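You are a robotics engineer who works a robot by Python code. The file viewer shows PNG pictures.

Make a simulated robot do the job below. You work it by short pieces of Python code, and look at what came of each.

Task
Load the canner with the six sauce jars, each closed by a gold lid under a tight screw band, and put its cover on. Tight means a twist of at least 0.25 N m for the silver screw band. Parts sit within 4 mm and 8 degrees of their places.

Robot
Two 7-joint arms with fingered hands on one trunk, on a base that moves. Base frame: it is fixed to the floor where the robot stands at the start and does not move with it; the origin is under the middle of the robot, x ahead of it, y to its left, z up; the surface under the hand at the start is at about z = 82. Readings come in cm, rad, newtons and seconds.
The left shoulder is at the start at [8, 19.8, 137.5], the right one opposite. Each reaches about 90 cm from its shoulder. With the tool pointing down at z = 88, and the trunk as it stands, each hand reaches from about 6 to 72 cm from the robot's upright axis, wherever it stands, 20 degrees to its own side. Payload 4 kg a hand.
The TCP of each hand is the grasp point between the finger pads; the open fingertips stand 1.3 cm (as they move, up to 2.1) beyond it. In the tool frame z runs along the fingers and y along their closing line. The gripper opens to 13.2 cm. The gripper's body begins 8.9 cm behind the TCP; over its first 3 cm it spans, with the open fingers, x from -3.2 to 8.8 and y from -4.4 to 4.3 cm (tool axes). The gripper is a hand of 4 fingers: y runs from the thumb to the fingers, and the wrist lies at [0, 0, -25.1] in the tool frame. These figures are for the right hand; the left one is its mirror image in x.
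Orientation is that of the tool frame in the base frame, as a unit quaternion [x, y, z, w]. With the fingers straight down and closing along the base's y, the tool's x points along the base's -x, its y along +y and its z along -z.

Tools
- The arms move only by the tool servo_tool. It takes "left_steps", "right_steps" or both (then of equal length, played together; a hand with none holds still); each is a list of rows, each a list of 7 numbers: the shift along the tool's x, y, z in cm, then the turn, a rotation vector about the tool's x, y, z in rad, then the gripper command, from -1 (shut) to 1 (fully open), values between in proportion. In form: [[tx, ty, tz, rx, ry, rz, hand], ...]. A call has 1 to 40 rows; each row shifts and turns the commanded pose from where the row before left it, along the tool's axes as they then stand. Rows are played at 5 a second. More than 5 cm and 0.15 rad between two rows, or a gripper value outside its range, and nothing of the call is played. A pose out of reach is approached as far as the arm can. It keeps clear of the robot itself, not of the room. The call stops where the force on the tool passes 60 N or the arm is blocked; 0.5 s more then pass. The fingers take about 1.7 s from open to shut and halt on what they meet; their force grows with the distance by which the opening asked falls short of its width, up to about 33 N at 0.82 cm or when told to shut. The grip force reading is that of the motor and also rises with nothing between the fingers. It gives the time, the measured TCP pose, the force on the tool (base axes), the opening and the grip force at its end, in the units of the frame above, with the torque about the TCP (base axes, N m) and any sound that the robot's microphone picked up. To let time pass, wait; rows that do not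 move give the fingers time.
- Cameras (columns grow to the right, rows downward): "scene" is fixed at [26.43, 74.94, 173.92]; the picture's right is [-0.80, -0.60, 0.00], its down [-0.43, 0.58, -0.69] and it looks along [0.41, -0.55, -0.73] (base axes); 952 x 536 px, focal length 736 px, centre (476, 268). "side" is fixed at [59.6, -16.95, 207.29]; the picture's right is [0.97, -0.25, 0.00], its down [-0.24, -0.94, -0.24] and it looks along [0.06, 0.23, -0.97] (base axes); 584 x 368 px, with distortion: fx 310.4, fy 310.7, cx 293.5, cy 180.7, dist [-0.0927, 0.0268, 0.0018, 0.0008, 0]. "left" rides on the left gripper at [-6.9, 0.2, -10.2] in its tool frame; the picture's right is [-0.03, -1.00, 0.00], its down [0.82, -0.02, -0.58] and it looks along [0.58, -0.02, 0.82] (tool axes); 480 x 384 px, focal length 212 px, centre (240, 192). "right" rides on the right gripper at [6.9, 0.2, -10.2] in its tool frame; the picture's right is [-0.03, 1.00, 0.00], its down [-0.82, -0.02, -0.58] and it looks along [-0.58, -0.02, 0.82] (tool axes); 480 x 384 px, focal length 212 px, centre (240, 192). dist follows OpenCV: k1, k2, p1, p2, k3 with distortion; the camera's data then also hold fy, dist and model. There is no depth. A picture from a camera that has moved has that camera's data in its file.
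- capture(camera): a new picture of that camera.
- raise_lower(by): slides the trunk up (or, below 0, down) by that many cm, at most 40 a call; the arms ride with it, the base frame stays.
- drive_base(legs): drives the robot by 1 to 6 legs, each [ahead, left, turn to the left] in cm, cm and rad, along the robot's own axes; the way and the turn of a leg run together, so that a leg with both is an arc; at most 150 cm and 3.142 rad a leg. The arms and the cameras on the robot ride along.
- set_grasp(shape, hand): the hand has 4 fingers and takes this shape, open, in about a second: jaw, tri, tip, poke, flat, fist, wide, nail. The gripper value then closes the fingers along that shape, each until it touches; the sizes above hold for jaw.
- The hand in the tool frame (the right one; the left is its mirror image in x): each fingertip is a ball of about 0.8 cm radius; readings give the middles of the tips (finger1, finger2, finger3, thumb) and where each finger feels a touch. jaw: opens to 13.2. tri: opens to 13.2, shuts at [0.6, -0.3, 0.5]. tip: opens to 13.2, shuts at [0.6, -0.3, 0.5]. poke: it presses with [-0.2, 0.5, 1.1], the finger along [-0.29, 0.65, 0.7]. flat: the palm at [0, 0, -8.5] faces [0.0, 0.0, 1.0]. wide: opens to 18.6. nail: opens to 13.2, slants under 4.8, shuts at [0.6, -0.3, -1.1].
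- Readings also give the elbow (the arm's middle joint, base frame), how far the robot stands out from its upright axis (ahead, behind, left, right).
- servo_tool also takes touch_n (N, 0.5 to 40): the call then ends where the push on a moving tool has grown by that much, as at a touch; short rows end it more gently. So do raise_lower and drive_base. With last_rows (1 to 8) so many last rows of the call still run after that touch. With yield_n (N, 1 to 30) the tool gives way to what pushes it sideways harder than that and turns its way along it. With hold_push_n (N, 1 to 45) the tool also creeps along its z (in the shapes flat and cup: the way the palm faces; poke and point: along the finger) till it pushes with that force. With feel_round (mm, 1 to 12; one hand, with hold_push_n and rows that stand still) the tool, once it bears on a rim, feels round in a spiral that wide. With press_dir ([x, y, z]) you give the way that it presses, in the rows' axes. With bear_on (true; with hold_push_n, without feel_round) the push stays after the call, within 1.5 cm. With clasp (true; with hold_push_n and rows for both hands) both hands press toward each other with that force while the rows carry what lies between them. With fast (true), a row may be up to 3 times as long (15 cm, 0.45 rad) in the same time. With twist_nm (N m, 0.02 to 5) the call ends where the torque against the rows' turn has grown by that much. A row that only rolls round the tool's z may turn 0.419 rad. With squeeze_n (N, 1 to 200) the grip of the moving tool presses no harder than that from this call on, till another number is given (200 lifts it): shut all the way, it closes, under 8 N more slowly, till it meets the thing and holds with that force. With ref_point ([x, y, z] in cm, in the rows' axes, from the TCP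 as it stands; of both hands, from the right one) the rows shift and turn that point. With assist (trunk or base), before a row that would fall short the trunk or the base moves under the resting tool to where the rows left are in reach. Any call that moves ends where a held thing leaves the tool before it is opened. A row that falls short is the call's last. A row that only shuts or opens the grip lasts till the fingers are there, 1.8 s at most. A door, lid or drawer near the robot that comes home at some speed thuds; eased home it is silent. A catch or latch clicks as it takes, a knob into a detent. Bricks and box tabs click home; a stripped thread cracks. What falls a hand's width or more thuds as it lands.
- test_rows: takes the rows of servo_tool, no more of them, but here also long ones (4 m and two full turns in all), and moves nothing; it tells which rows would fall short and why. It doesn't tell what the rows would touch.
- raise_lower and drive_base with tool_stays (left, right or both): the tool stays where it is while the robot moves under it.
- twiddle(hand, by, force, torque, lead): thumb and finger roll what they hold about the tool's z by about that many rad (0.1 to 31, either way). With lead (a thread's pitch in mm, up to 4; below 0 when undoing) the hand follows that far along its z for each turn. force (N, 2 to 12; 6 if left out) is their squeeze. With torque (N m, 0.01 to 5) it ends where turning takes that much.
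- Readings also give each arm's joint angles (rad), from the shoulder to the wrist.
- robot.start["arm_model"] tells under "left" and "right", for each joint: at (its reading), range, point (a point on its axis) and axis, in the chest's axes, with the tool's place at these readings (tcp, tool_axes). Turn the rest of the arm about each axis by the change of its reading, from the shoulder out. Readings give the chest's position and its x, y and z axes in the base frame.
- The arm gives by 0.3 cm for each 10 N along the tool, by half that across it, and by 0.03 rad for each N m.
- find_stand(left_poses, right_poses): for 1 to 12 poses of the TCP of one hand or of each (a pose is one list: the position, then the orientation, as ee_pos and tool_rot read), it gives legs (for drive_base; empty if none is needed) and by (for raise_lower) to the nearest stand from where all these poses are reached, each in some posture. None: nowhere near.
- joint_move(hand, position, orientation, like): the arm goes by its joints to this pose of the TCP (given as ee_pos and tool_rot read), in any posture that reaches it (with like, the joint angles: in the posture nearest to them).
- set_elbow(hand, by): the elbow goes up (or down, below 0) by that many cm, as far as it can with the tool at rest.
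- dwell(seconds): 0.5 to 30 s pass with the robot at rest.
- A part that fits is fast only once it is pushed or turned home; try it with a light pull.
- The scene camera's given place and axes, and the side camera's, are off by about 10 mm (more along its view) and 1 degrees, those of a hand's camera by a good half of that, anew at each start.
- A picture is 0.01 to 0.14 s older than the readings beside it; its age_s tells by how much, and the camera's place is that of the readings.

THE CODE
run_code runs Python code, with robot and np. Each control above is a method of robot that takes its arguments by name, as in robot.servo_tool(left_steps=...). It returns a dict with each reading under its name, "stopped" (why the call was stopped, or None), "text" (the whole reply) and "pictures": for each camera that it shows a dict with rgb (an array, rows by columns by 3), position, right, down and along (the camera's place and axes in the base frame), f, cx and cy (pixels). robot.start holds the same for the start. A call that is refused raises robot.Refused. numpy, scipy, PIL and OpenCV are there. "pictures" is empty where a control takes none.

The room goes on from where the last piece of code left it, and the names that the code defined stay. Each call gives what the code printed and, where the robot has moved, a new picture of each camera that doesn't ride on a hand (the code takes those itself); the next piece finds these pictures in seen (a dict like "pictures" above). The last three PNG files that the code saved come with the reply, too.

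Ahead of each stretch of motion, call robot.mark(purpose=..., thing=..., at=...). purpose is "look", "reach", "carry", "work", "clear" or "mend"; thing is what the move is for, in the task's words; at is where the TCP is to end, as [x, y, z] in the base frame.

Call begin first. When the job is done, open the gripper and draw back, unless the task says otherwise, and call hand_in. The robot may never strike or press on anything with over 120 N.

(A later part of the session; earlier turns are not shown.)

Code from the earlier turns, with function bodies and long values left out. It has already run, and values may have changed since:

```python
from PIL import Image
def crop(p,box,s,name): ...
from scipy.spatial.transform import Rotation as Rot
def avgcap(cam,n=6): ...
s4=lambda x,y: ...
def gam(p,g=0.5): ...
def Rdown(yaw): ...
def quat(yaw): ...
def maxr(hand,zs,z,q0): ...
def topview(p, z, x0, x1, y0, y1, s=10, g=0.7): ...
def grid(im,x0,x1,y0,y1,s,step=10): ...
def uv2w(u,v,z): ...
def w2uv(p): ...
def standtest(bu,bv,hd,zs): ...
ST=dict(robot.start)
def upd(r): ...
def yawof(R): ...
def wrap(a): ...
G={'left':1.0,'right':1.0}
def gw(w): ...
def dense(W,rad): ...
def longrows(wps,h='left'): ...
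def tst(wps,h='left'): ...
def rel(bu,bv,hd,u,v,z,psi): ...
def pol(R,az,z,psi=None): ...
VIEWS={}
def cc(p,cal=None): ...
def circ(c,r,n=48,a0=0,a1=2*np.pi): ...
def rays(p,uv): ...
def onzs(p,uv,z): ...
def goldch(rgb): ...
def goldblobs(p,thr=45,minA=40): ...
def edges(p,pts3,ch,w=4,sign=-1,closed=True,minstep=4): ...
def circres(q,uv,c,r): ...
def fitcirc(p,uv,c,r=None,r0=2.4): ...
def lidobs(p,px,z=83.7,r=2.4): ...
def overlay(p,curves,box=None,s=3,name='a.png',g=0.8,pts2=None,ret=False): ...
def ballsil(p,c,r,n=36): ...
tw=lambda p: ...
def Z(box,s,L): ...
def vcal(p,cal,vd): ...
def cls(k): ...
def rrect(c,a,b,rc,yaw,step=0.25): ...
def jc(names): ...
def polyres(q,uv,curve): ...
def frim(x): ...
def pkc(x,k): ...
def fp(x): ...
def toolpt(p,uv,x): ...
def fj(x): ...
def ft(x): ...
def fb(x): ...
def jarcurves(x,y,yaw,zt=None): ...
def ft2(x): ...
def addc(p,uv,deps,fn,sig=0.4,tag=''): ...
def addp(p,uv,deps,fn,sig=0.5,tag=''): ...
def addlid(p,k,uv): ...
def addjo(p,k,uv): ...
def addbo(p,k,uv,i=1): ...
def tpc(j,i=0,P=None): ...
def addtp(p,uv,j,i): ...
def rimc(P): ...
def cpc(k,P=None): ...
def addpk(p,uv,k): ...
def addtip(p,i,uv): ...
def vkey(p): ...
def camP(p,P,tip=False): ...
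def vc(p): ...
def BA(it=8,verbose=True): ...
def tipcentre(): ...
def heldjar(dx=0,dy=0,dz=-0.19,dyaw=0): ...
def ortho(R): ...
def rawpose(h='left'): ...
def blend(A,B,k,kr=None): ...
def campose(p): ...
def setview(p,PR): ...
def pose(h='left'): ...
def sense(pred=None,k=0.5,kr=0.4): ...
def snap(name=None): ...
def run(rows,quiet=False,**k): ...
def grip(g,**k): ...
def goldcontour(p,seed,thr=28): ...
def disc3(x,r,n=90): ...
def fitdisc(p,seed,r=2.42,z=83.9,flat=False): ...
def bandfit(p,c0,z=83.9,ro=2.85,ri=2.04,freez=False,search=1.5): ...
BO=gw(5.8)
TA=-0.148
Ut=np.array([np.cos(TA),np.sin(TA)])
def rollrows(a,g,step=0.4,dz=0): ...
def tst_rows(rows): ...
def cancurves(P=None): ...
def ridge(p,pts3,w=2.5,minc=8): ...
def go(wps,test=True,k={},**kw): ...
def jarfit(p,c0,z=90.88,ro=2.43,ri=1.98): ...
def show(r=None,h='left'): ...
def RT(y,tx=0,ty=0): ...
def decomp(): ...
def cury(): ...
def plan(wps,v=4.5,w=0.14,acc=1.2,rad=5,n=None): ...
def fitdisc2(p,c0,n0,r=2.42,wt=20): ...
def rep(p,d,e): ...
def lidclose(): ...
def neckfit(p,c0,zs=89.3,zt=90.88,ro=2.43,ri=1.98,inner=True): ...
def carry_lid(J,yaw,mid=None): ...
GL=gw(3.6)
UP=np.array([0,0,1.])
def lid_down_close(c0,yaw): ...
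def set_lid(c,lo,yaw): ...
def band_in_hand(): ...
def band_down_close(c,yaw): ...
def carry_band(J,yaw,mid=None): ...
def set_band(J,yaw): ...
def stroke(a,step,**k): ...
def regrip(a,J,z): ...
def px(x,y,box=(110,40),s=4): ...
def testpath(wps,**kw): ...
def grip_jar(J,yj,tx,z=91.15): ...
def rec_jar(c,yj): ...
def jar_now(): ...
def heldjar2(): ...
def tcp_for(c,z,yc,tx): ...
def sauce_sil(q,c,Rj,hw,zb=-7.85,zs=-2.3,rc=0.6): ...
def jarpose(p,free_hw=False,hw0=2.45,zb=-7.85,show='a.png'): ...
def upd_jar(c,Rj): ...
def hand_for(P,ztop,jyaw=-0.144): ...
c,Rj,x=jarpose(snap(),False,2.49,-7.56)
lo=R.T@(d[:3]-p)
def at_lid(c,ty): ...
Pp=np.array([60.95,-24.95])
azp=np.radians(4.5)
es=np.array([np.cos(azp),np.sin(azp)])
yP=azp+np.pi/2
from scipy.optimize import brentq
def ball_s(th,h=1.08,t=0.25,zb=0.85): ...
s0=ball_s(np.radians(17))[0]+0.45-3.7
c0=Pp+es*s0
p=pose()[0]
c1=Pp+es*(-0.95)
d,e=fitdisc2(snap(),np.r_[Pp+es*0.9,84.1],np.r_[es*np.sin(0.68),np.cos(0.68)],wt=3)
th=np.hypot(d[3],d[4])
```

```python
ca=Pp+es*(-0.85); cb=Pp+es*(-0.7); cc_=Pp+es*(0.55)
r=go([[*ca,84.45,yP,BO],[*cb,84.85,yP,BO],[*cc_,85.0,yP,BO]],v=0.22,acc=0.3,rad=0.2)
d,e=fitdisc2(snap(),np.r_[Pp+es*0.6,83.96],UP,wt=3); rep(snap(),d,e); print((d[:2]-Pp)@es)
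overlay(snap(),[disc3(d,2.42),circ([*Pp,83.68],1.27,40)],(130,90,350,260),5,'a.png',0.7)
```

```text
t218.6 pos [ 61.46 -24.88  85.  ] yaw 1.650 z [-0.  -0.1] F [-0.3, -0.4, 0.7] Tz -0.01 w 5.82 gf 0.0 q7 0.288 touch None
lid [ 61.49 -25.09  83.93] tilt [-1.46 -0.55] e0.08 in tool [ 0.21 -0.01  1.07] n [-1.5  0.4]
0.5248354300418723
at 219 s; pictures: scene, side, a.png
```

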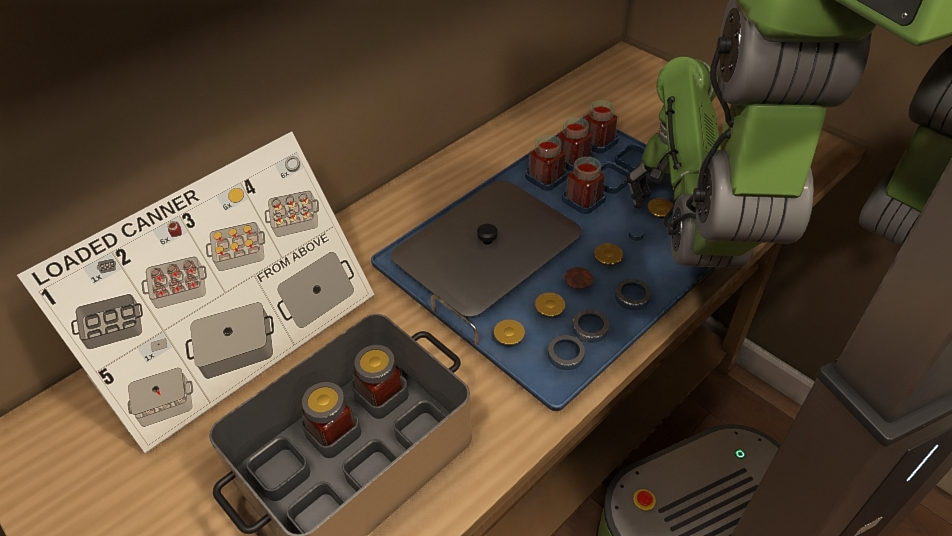

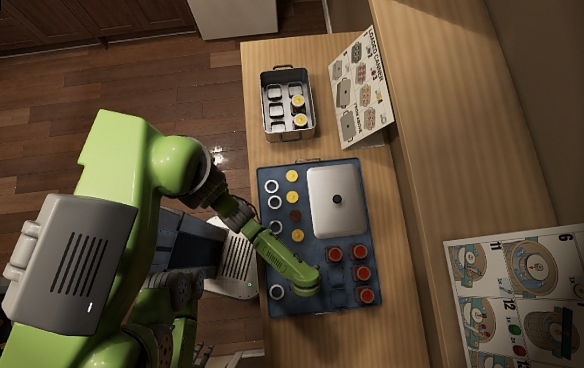

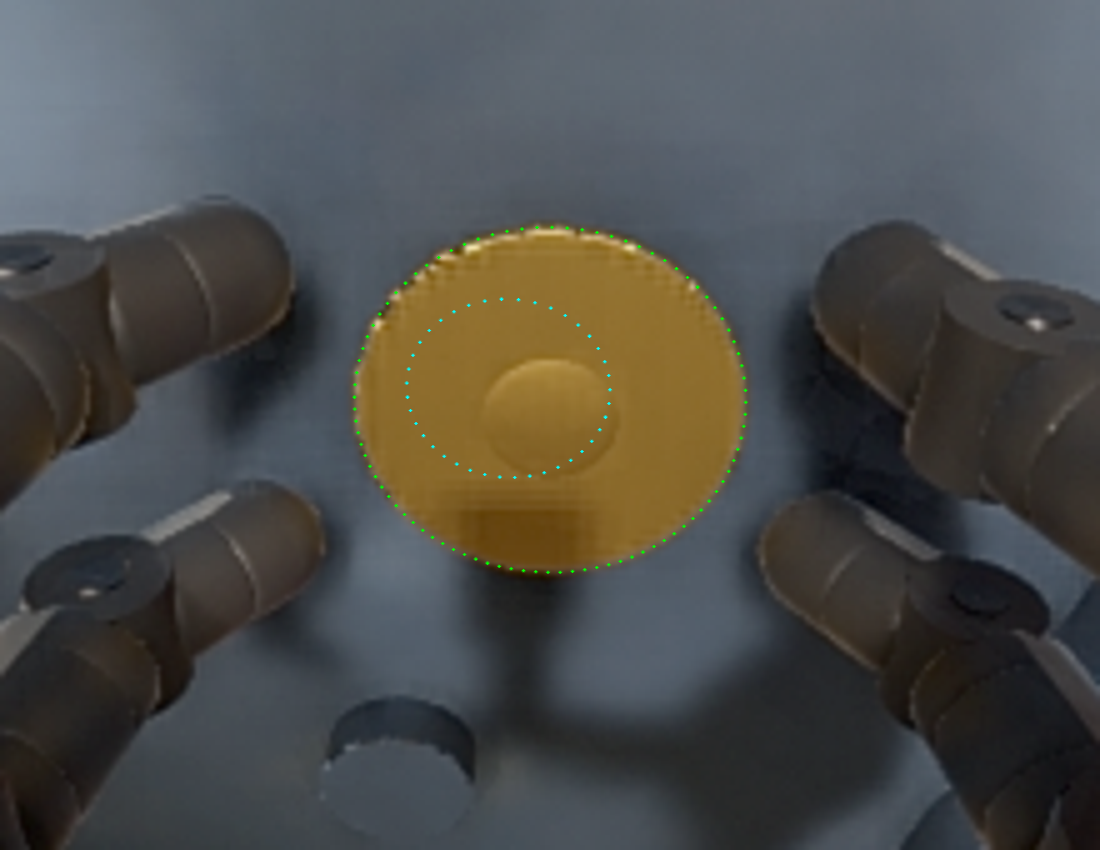

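```python
J6=np.array([81.95,-37.03])
print(testpath([[61.5,-25,95,yP,GL],[*J6,95,2.6,GL],[*J6,90.9,2.6,GL],[*J6,90.9,4.5,GL],[*J6,90.9,-1.0,GL]]))
print(testpath([[61.5,-25,95,yP,GL],[*J6,95,1.4,GL],[*J6,91,1.4,GL,0.14,0],[*J6,103,1.4,GL,0.14,0]]))
print(testpath([[61.5,-25,95,yP,GL],[*J6,95,1.4,GL],[*J6,91,1.4,GL,-0.14,0],[*J6,103,1.4,GL,-0.14,0]]))
robot.mark(purpose='reach',thing='gold lid',at=[61.5,-25.1,84.3])
d=lid_down_close(d[:2],yP)
overlay(snap(),[disc3(d,2.42)],(130,90,350,260),5,'a.png',0.7)
```

```text
every row is in reach
every row is in reach
every row is in reach
lid [ 61.49 -25.09  83.93] tilt [-1.48 -0.52] e0.08 in tool [ 0.21 -0.01  1.07] n [-1.5  0.4]
t219.5 pos [ 61.48 -25.17  84.26] yaw 1.649 z [ 0.1 -0. ] F [0.2, -0.2, -0.1] Tz 0.0 w 4.55 gf 0.1 q7 0.312 touch None
lid [ 61.48 -25.05  83.89] tilt [-1.2  -0.67] e0.13 in tool [-0.13 -0.01  0.36] n [-1.2  0.5]
t220.8 pos [ 61.48 -25.05  84.26] yaw 1.649 z [ 0.1 -0. ] F [0.2, -0.1, 0.5] Tz 0.01 w 3.57 gf 2.1 q7 0.311 touch [0.4, 0.39, 0.31, 0.44]
lid [ 61.47 -25.01  83.96] tilt [-1.72  0.44] e0.17 in tool [-0.04  0.01  0.3 ] n [-1.7 -0.6]
at 221 s; pictures: scene, side, a.png
```

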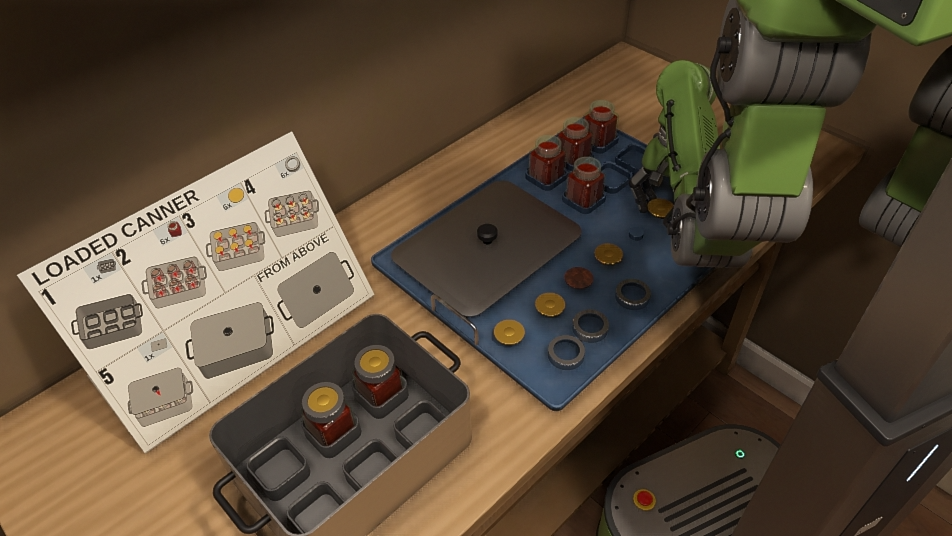

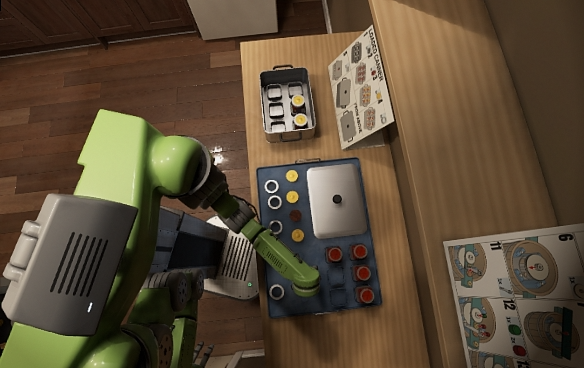

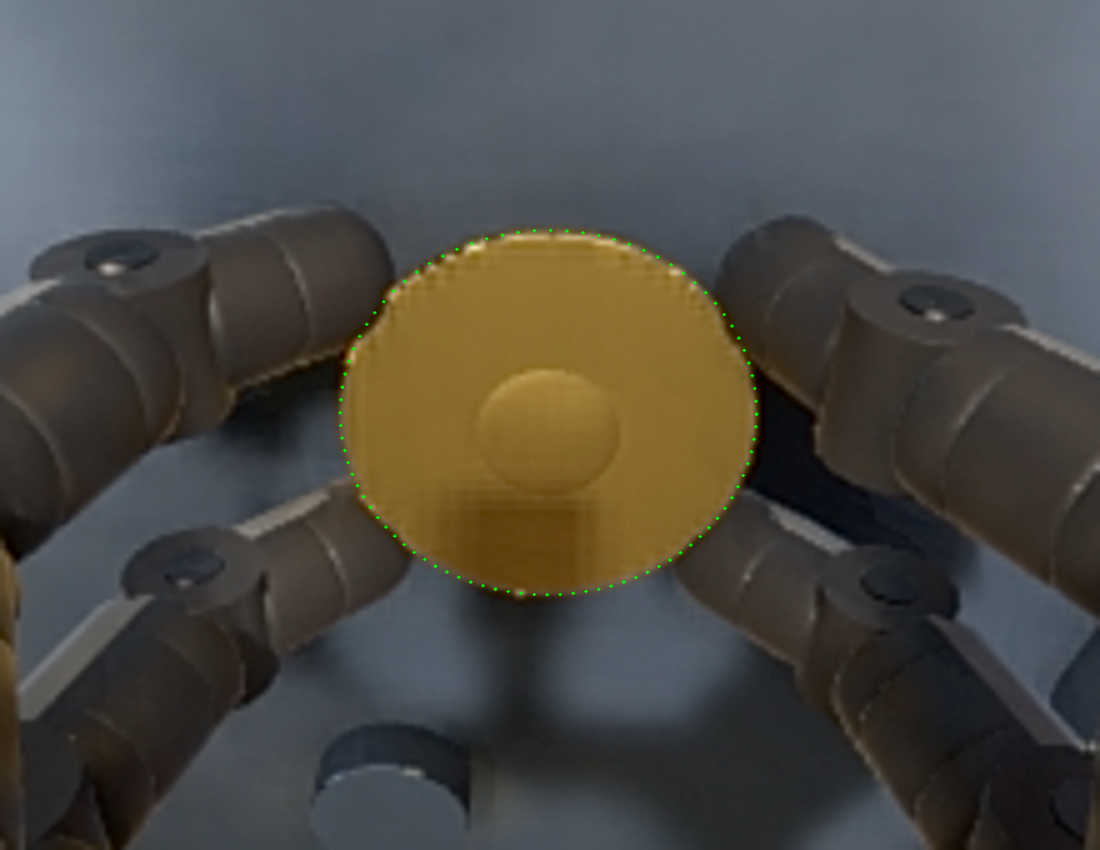

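```python
yl=2.2
c,lo=carry_lid(J6,yl); print(c,lo)
```

```text
t223.2 pos [ 69.66 -29.8   95.18] yaw 1.873 z [-0.6  0.9] F [-0.1, 0.0, -0.7] Tz -0.02 w 3.47 gf 0.1 q7 0.176 touch None
   > stopped in row 10 (left hand): the held thing left the tool; the commanded pose is now the measured one
Traceback (most recent call last):
  File "code108", line 2, in <module>
    c,lo=carry_lid(J6,yl); print(c,lo)
         ~~~~~~~~~^^^^^^^
  File "code76", line 17, in carry_lid
    r=go(w,v=3.2,acc=0.8,rad=[4]+([] if mid is None else [8])+[1.0])
  File "code65", line 9, in go
    if r['stopped'] and 'touch_n' not in k: raise RuntimeError(r['stopped'])
                                            ^^^^^^^^^^^^^^^^^^^^^^^^^^^^^^^^
RuntimeError: stopped in row 10 (left hand): the held thing left the tool; the commanded pose is now the measured one
at 223 s; pictures: scene, side
```

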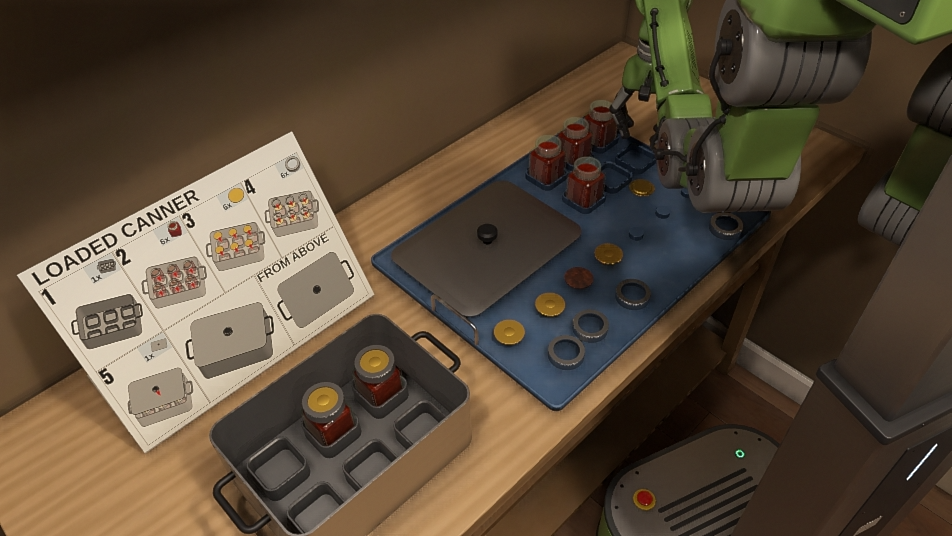

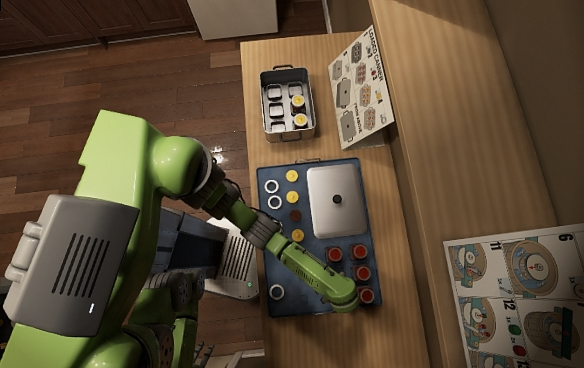

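```python
print(ST['text'])
s=avgcap('scene'); s['cam']='scene'; crop(gam(s,0.7),(560,100,760,260),5,'a.png')
Image.fromarray(gam(snap(),0.7)).resize((1200,960),Image.BICUBIC).save('b.png')
print(onzs(cc(s),np.array([[642,187.5]]),82.95))
```

```text
time: 223.2
left_ee_pos: [69.59, -29.75, 95.15]
left_tool_rot: [0.806, -0.592, -0.005, -0.002]
left_force: [-0.1, 0.0, -0.7]
left_wrist_torque: [-0.02, 0.02, -0.02]
left_width: 3.47
left_grasp_force: 0.1
left_shape: jaw
left_fingertips: [[-1.82, 2.49, 0.52], [1.75, 2.45, 0.43], [1.83, -2.62, 0.48], [-1.75, -2.58, 0.56]]
left_joint angles: [-0.415, 0.127, 0.668, 1.148, 2.114, 2.557, 0.176]
left_elbow: [51.56, -6.58, 112.43]
right_ee_pos: [19.16, -45.07, 94.14]
right_tool_rot: [0.242, 0.97, 0.0, 0.0]
right_force: [-0.5, -0.1, 0.3]
right_wrist_torque: [-0.01, -0.02, 0.03]
right_width: 13.2
right_grasp_force: 0.1
right_shape: jaw
right_fingertips: [[1.81, 7.43, 0.52], [-1.84, 7.44, 0.45], [-1.81, -7.44, 0.46], [1.85, -7.38, 0.47]]
right_joint angles: [1.283, -0.737, 0.485, 2.288, 1.918, 2.784, -0.935]
right_elbow: [25.11, -16.84, 109.03]
left joints allow a turn about the tool's z of: [3.491, -2.967]
trunk travel left (down, up): [-79.3, 4.7]
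robot x, y, heading: [24.63, -6.86, -0.495]
stands out: [56.7, 27.5, 28.7, 44.3]
chest position: [24.83, -7.35, 138.39]
chest axes: [[0.8825, -0.4704, -0.0002], [0.4704, 0.8825, 0.0002], [0.0, -0.0003, 1.0]]
stops so far: 1
stopped in row 10 (left hand): the held thing left the tool; the commanded pose is now the measured one
[[ 67.44 -28.93  82.95]]
at 223 s; pictures: a.png, b.png
```

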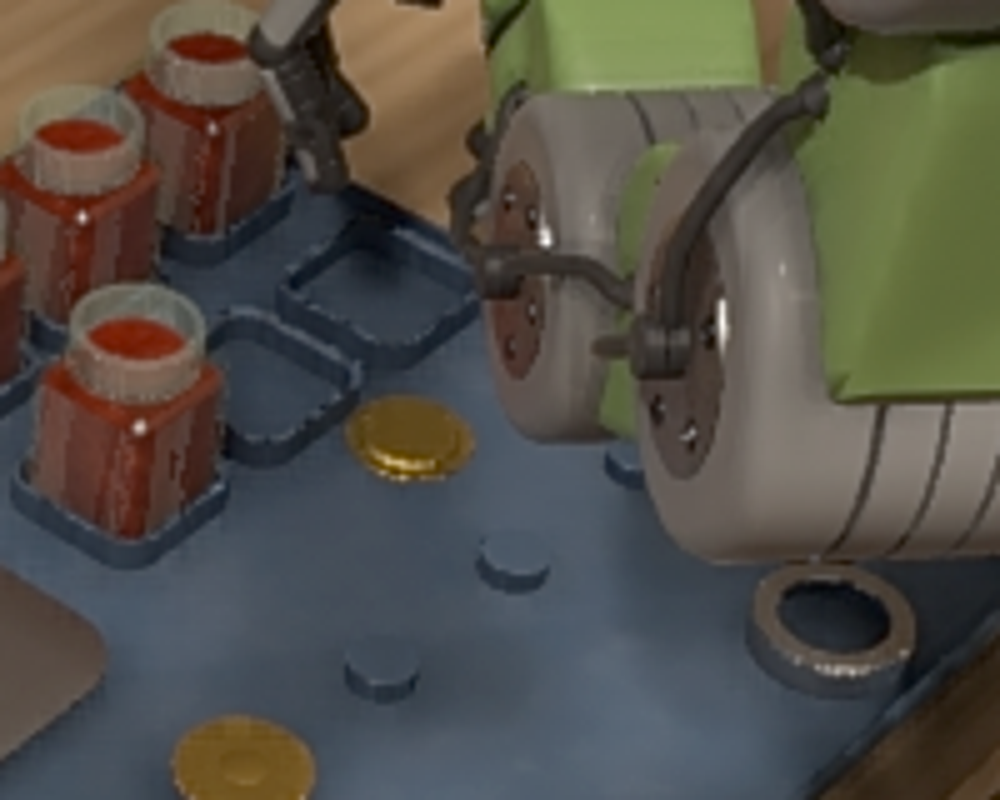

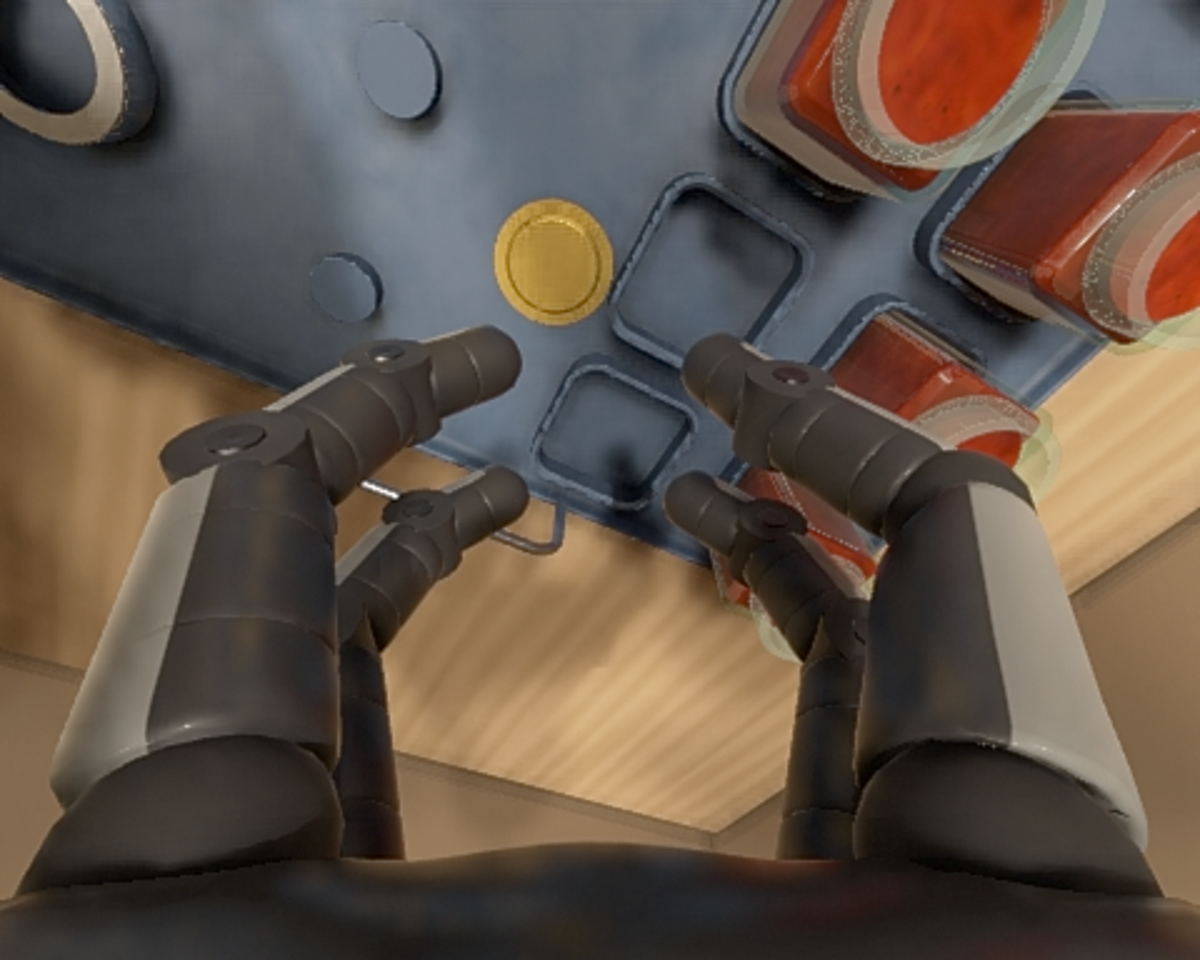

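```python
p=avgcap('left',10); setview(p,pose()); p['tips']=np.array(ST['left_fingertips']); VIEWS['flip0']=p
d,e=fitdisc2(p,np.array([67.4,-28.9,82.9]),UP,wt=1); rep(p,d,e)
overlay(p,[],(190,72,254,136),15,'a.png',0.8)
s=avgcap('scene',12); s['cam']='scene'; crop(gam(s,0.7),(622,172,662,202),24,'b.png')
crop(gam(s,0.7),(490,315,530,350),24,'c.png')
print(vc(p)['position'])
```

```text
lid [ 67.43 -29.3   82.96] tilt [-1.04 -0.25] e0.06 in tool [-1.    1.94 12.24] n [-1.7  0.1]
[ 67.6  -23.74 105.54]
at 223 s; pictures: a.png, b.png, c.png
```

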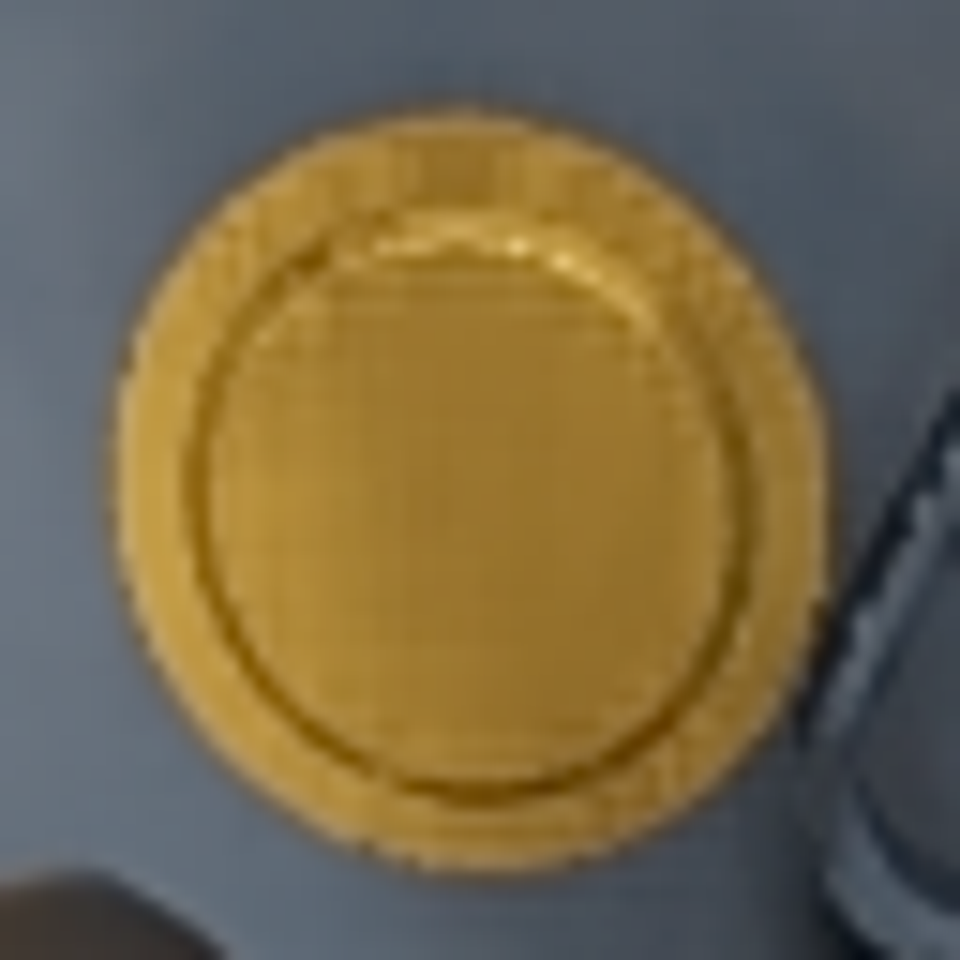

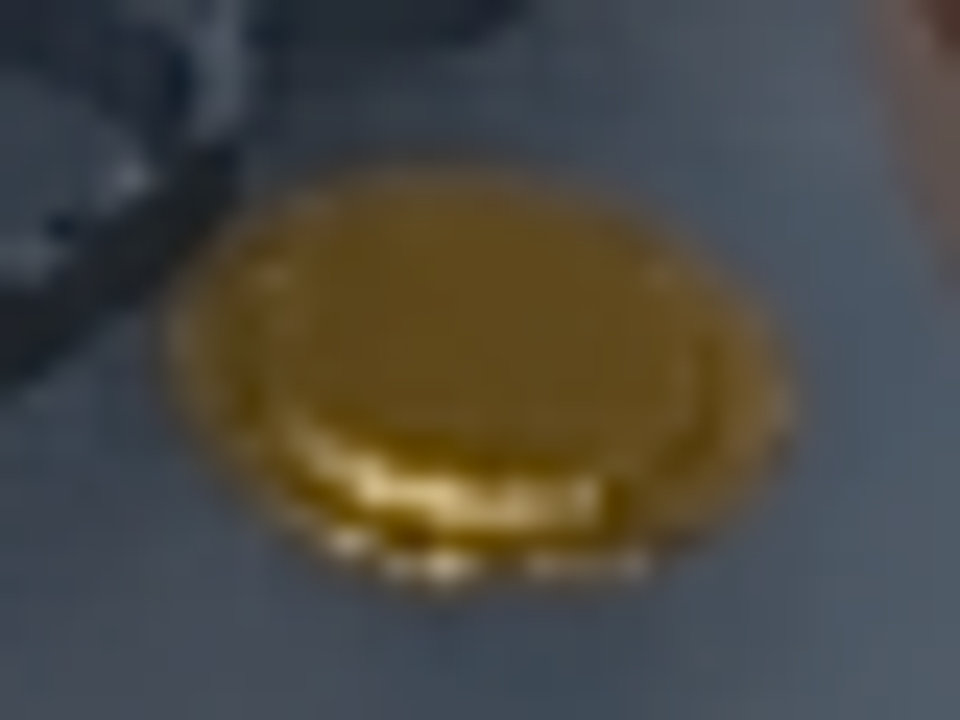

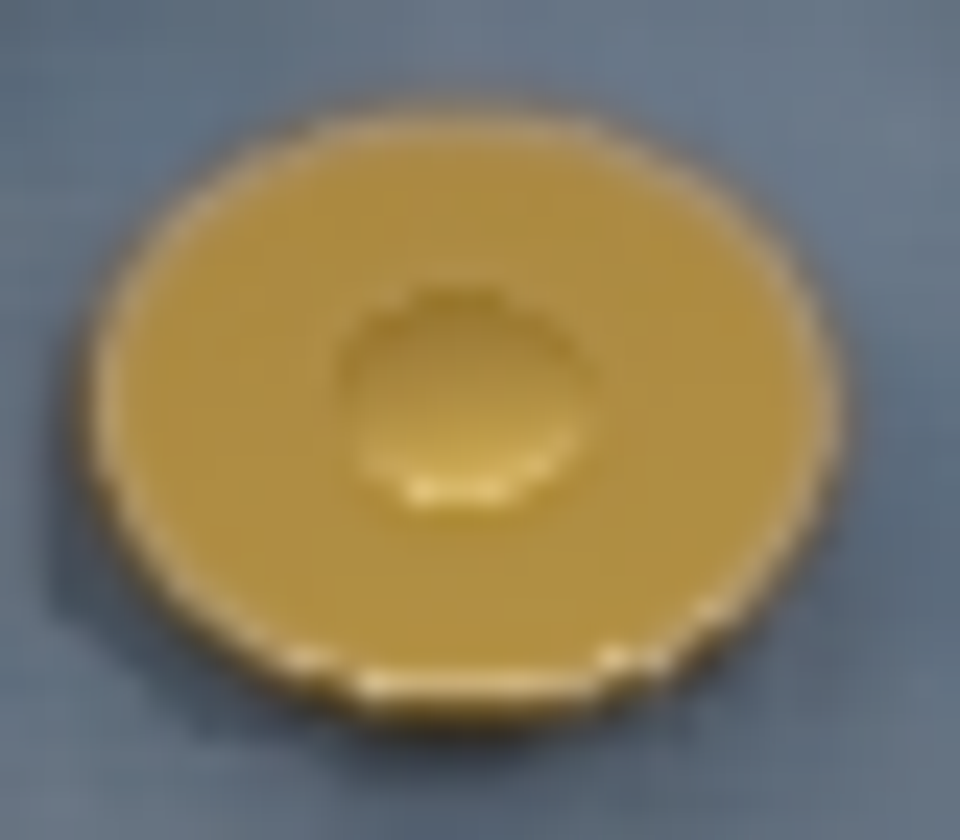

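```python
robot.mark(purpose='mend',thing='gold lid that fell upside down on the tray',at=[67.4,-29.3,84.0])
r=upd(robot.set_grasp(shape='nail',hand='left')); G['left']=1.0; sense(); print(r['left_fingertips'],r['left_width'])
L=np.array([67.43,-29.3]); yN=np.pi+TA
r=go([[L[0],L[1],90.5,2.5,gw(6)],[L[0],L[1],87.0,yN,gw(4.6)]],v=1.5,rad=2,k=dict(squeeze_n=12))
print(r['left_fingertips'],r['left_width'])
p=avgcap('left',8); setview(p,pose()); VIEWS['flip1']=p
Image.fromarray(gam(p,0.6)).resize((1200,960),Image.BICUBIC).save('a.png')
overlay(p,[],(160,90,320,230),7,'b.png',0.6)
```

```text
[[-1.81, 6.99, 0.72], [1.75, 7.08, 0.77], [1.82, -7.34, 0.64], [-1.95, -7.34, 0.61]] 12.69
t226.4 pos [ 67.42 -29.36  87.  ] yaw 2.992 z [-0.1  0. ] F [0.0, -0.8, 1.1] Tz -0.02 w 4.76 gf 0.6 q7 1.531 touch None
[[-1.83, 2.97, -1.1], [1.86, 3.11, -1.14], [1.81, -3.09, -1.07], [-1.82, -3.17, -0.87]] 4.76
at 226 s; pictures: scene, side, a.png, b.png
```

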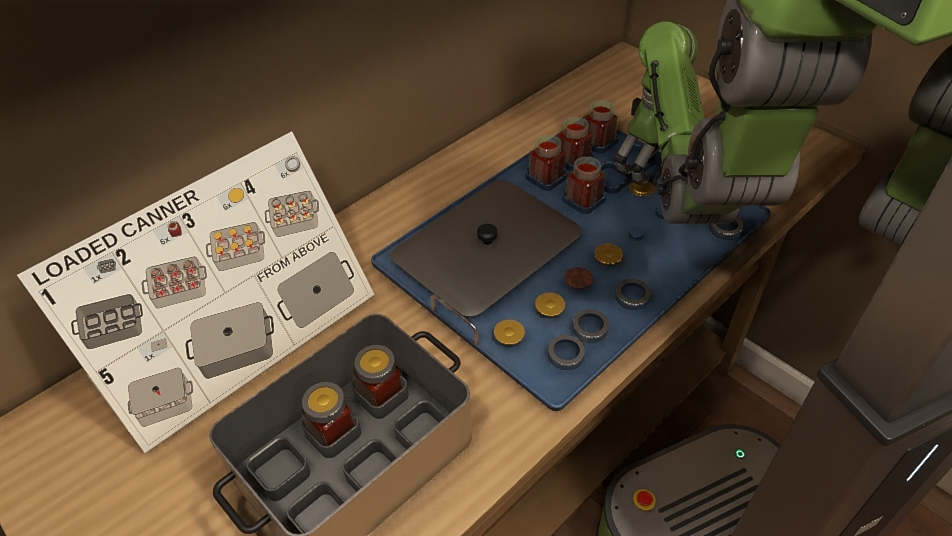

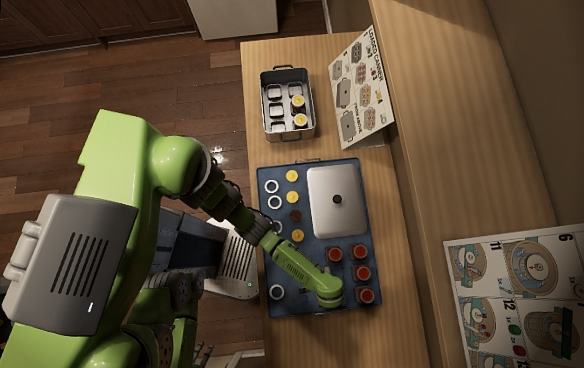

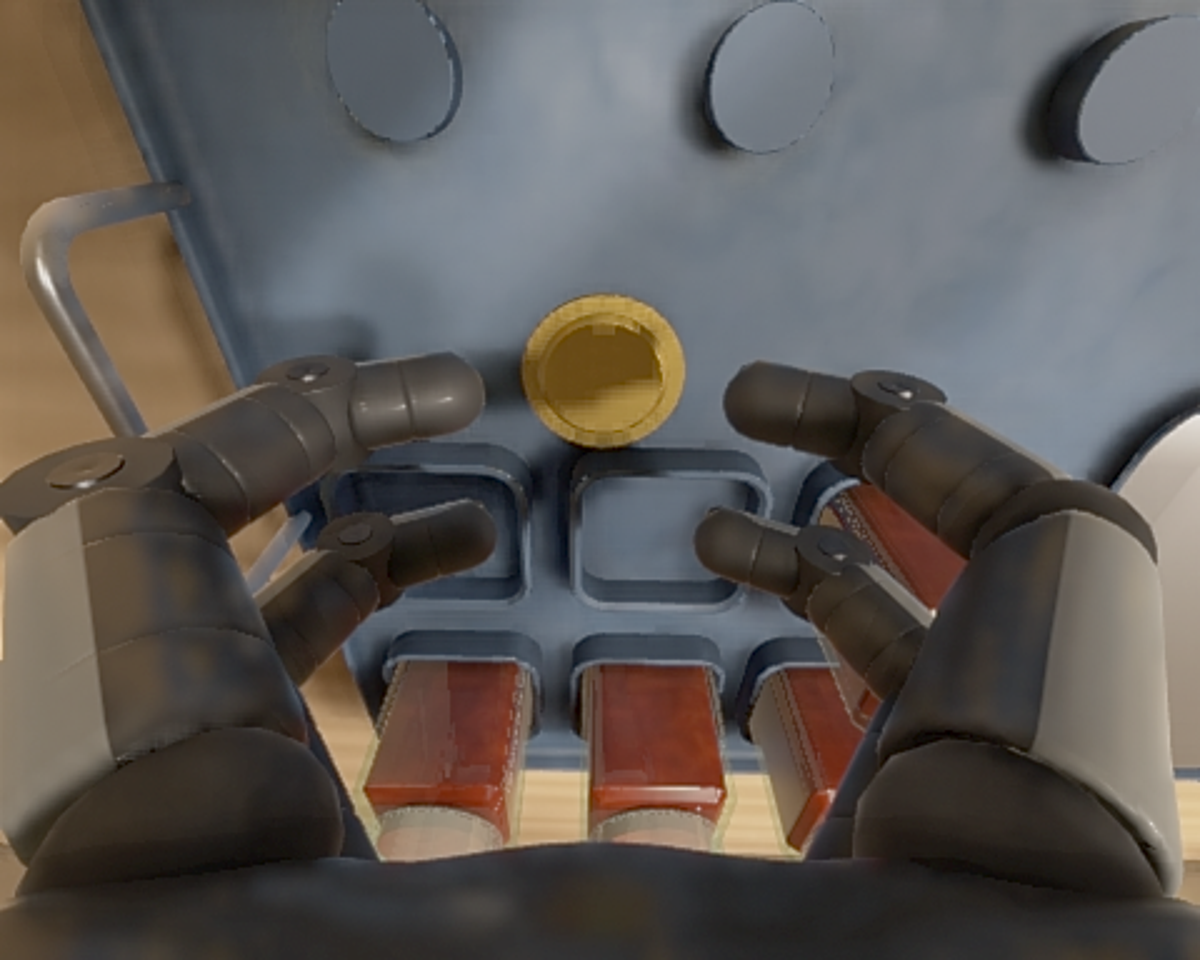

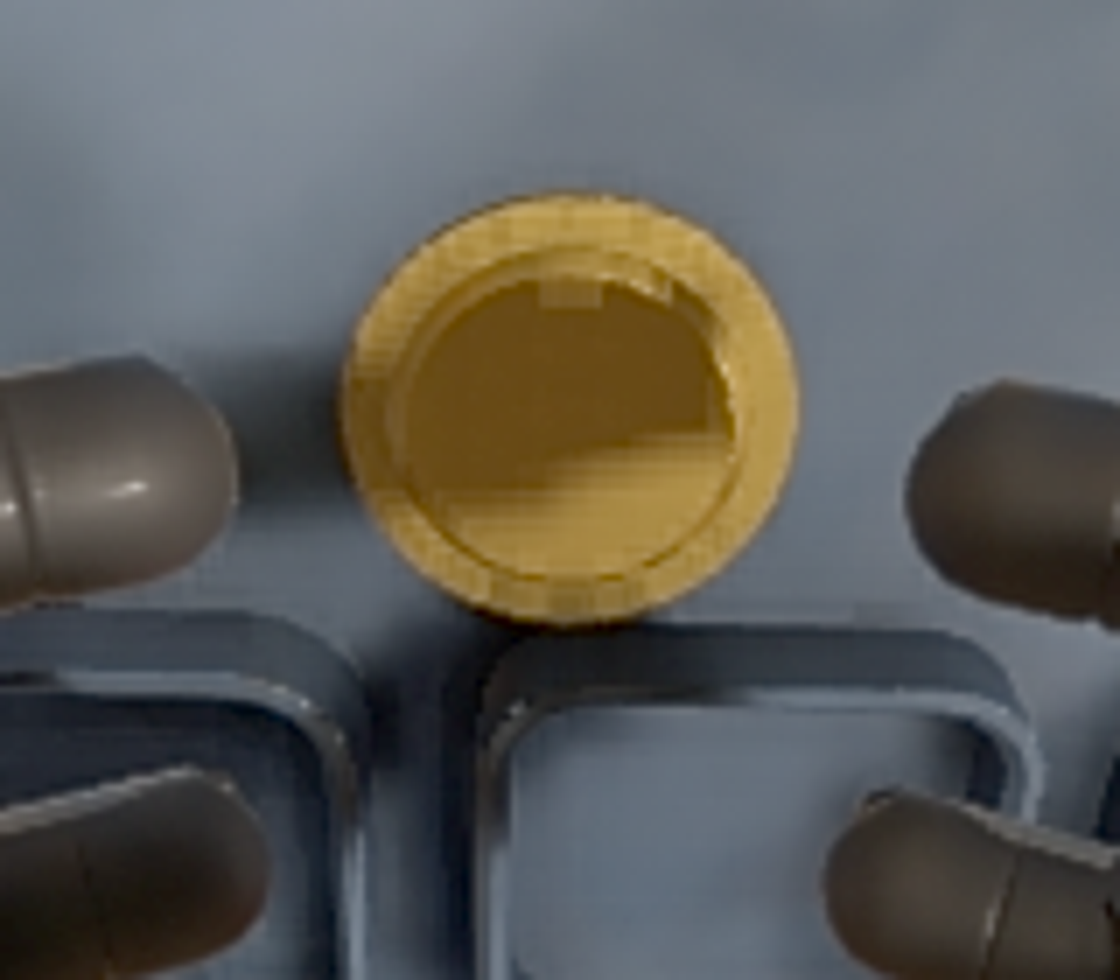

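```python
p=avgcap('left',16); setview(p,pose())
tips=np.mean([np.array(robot.capture(camera='left').get('left_fingertips',ST['left_fingertips'])) for _ in range(3)],0); print(tips)
pp,R=pose(); q=vc(p)
def ballsil(c,r=0.8):
    v=c-q['position']; v/=np.linalg.norm(v); a=np.cross(v,[0,0,1.]); a/=np.linalg.norm(a); b=np.cross(v,a); t=np.linspace(0,2*np.pi,40)
    return c+r*(np.outer(np.cos(t),a)+np.outer(np.sin(t),b))
cv=[ballsil(pp+R@t) for t in tips]+[np.array([pp+R@(t+[dx,0,0.8]) for t in tips for dx in (-0.5,0,0.5)])]
p2=dict(p); p2['rgb']=np.clip(p['rgb'].astype(float)*2.0,0,255).astype(np.uint8)
overlay(p2,cv,(110,130,210,245),9,'a.png',0.8); overlay(p2,cv,(268,130,368,245),9,'b.png',0.8)
s=avgcap('scene',12); s['cam']='scene'; crop(np.clip(s['rgb']*2.5,0,255).astype(np.uint8),(605,135,675,200),14,'c.png')
```

```text
[[-1.83  2.97 -1.1 ]
 [ 1.86  3.11 -1.14]
 [ 1.81 -3.09 -1.07]
 [-1.82 -3.17 -0.87]]
at 226 s; pictures: a.png, b.png, c.png
```

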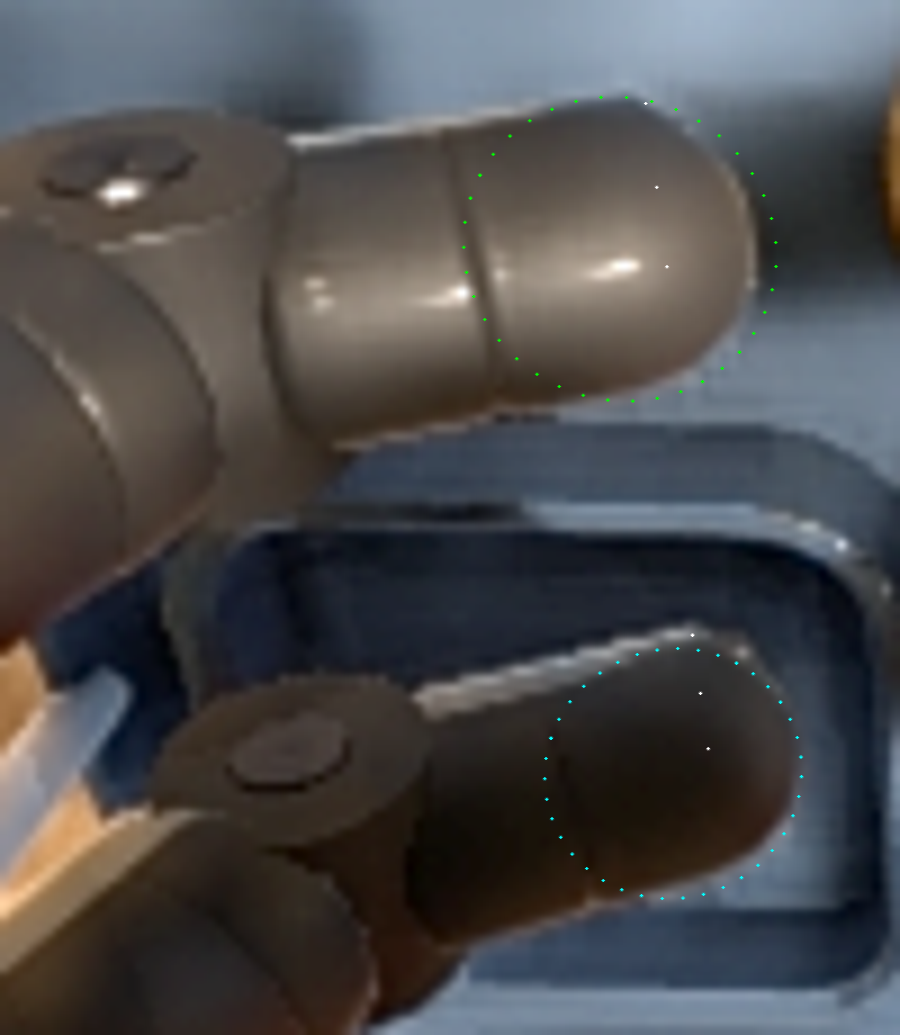

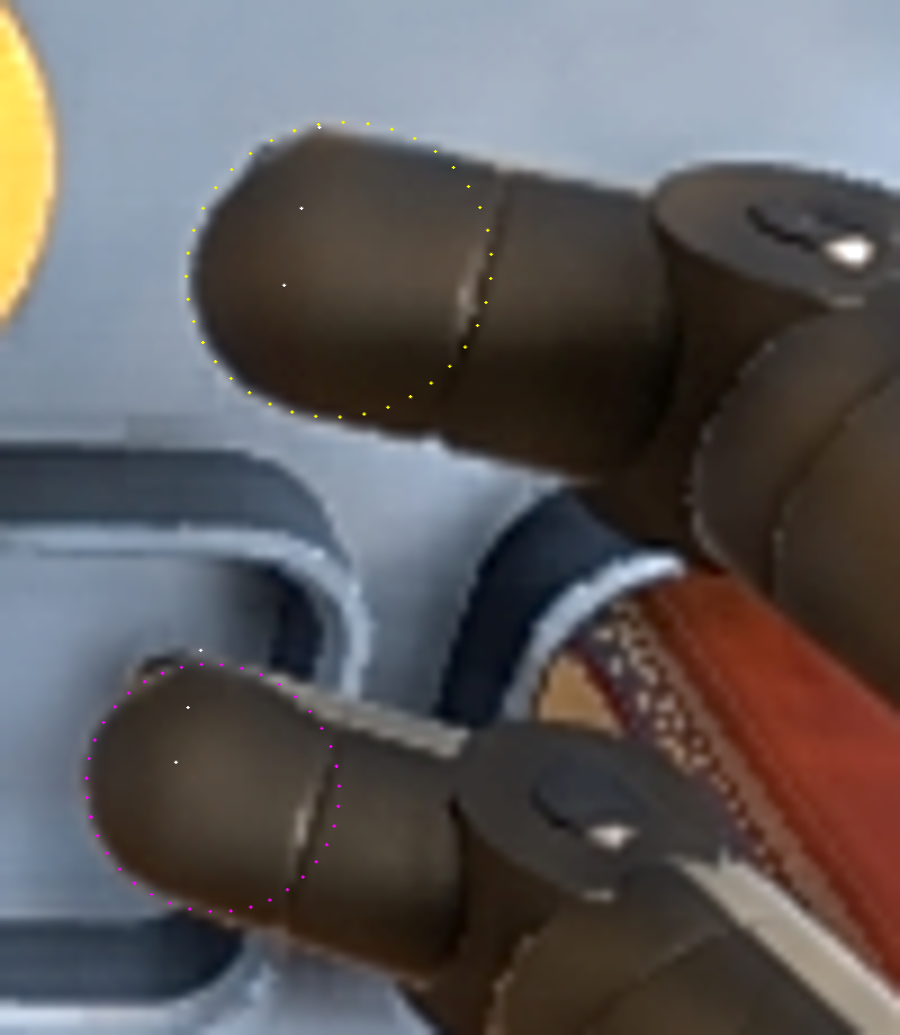

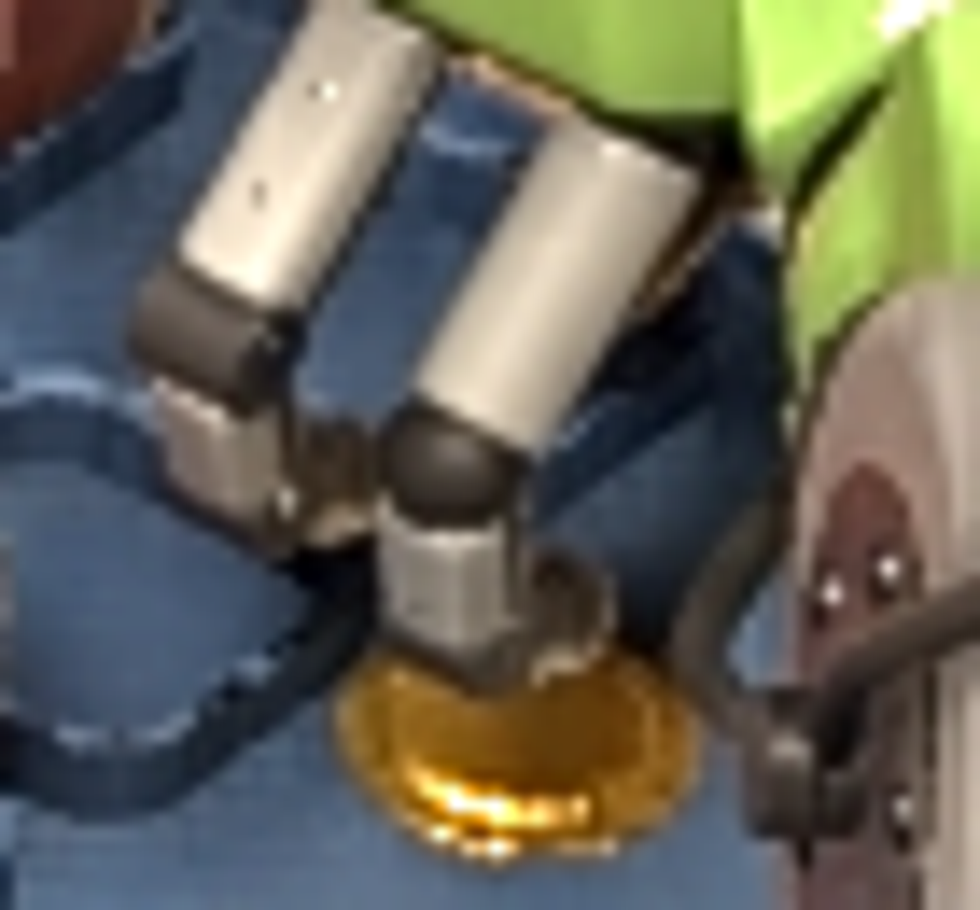

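```python
d,e=fitdisc2(VIEWS['flip1'],np.r_[L,82.8],UP,wt=3); rep(VIEWS['flip1'],d,e)
L=d[:2]; c=L-0.45*Ut[:2]; GN=gw(4.6)
r=go([[c[0],c[1],84.5,yN,GN],[c[0],c[1],83.3,yN,GN]],v=1.2,rad=0.5)
r=go([[c[0],c[1],82.1,yN,GN]],v=0.25,k=dict(touch_n=2.5)); print(r['left_fingertips'],r.get('left_touch'))
p=snap(); d,e=fitdisc2(p,d[:3],UP,wt=3); rep(p,d,e)
overlay(p,[],(130,90,350,290),5,'a.png',0.55)
```

```text
lid [ 67.61 -29.27  82.7 ] tilt [-0.99 -0.53] e0.07 in tool [ 0.17 -0.11  4.3 ] n [-0.7 -0.9]
t227.7 pos [ 67.22 -29.23  83.26] yaw 2.994 z [ 0.1 -0.1] F [0.1, 0.0, -0.1] Tz -0.01 w 4.72 gf 0.1 q7 1.646 touch None
t229.5 pos [ 67.19 -29.24  82.4 ] yaw 2.996 z [ 0.3 -0.4] F [0.4, 0.4, -0.5] Tz 0.0 w 4.37 gf 0.0 q7 1.67 touch None
   > stopped in row 5 (left hand): the force on the tool changed by as much as was asked; the commanded pose now lies on the row's line
[[-1.81, 3.14, -1.09], [1.86, 3.11, -1.14], [1.81, -3.09, -1.07], [-1.8, -3.06, -1.06]] None
lid [ 67.56 -29.26  82.7 ] tilt [ 0.05 -1.09] e0.12 in tool [ 0.37 -0.02 -0.3 ] n [-0.9  0.4]
at 230 s; pictures: scene, side, a.png
```

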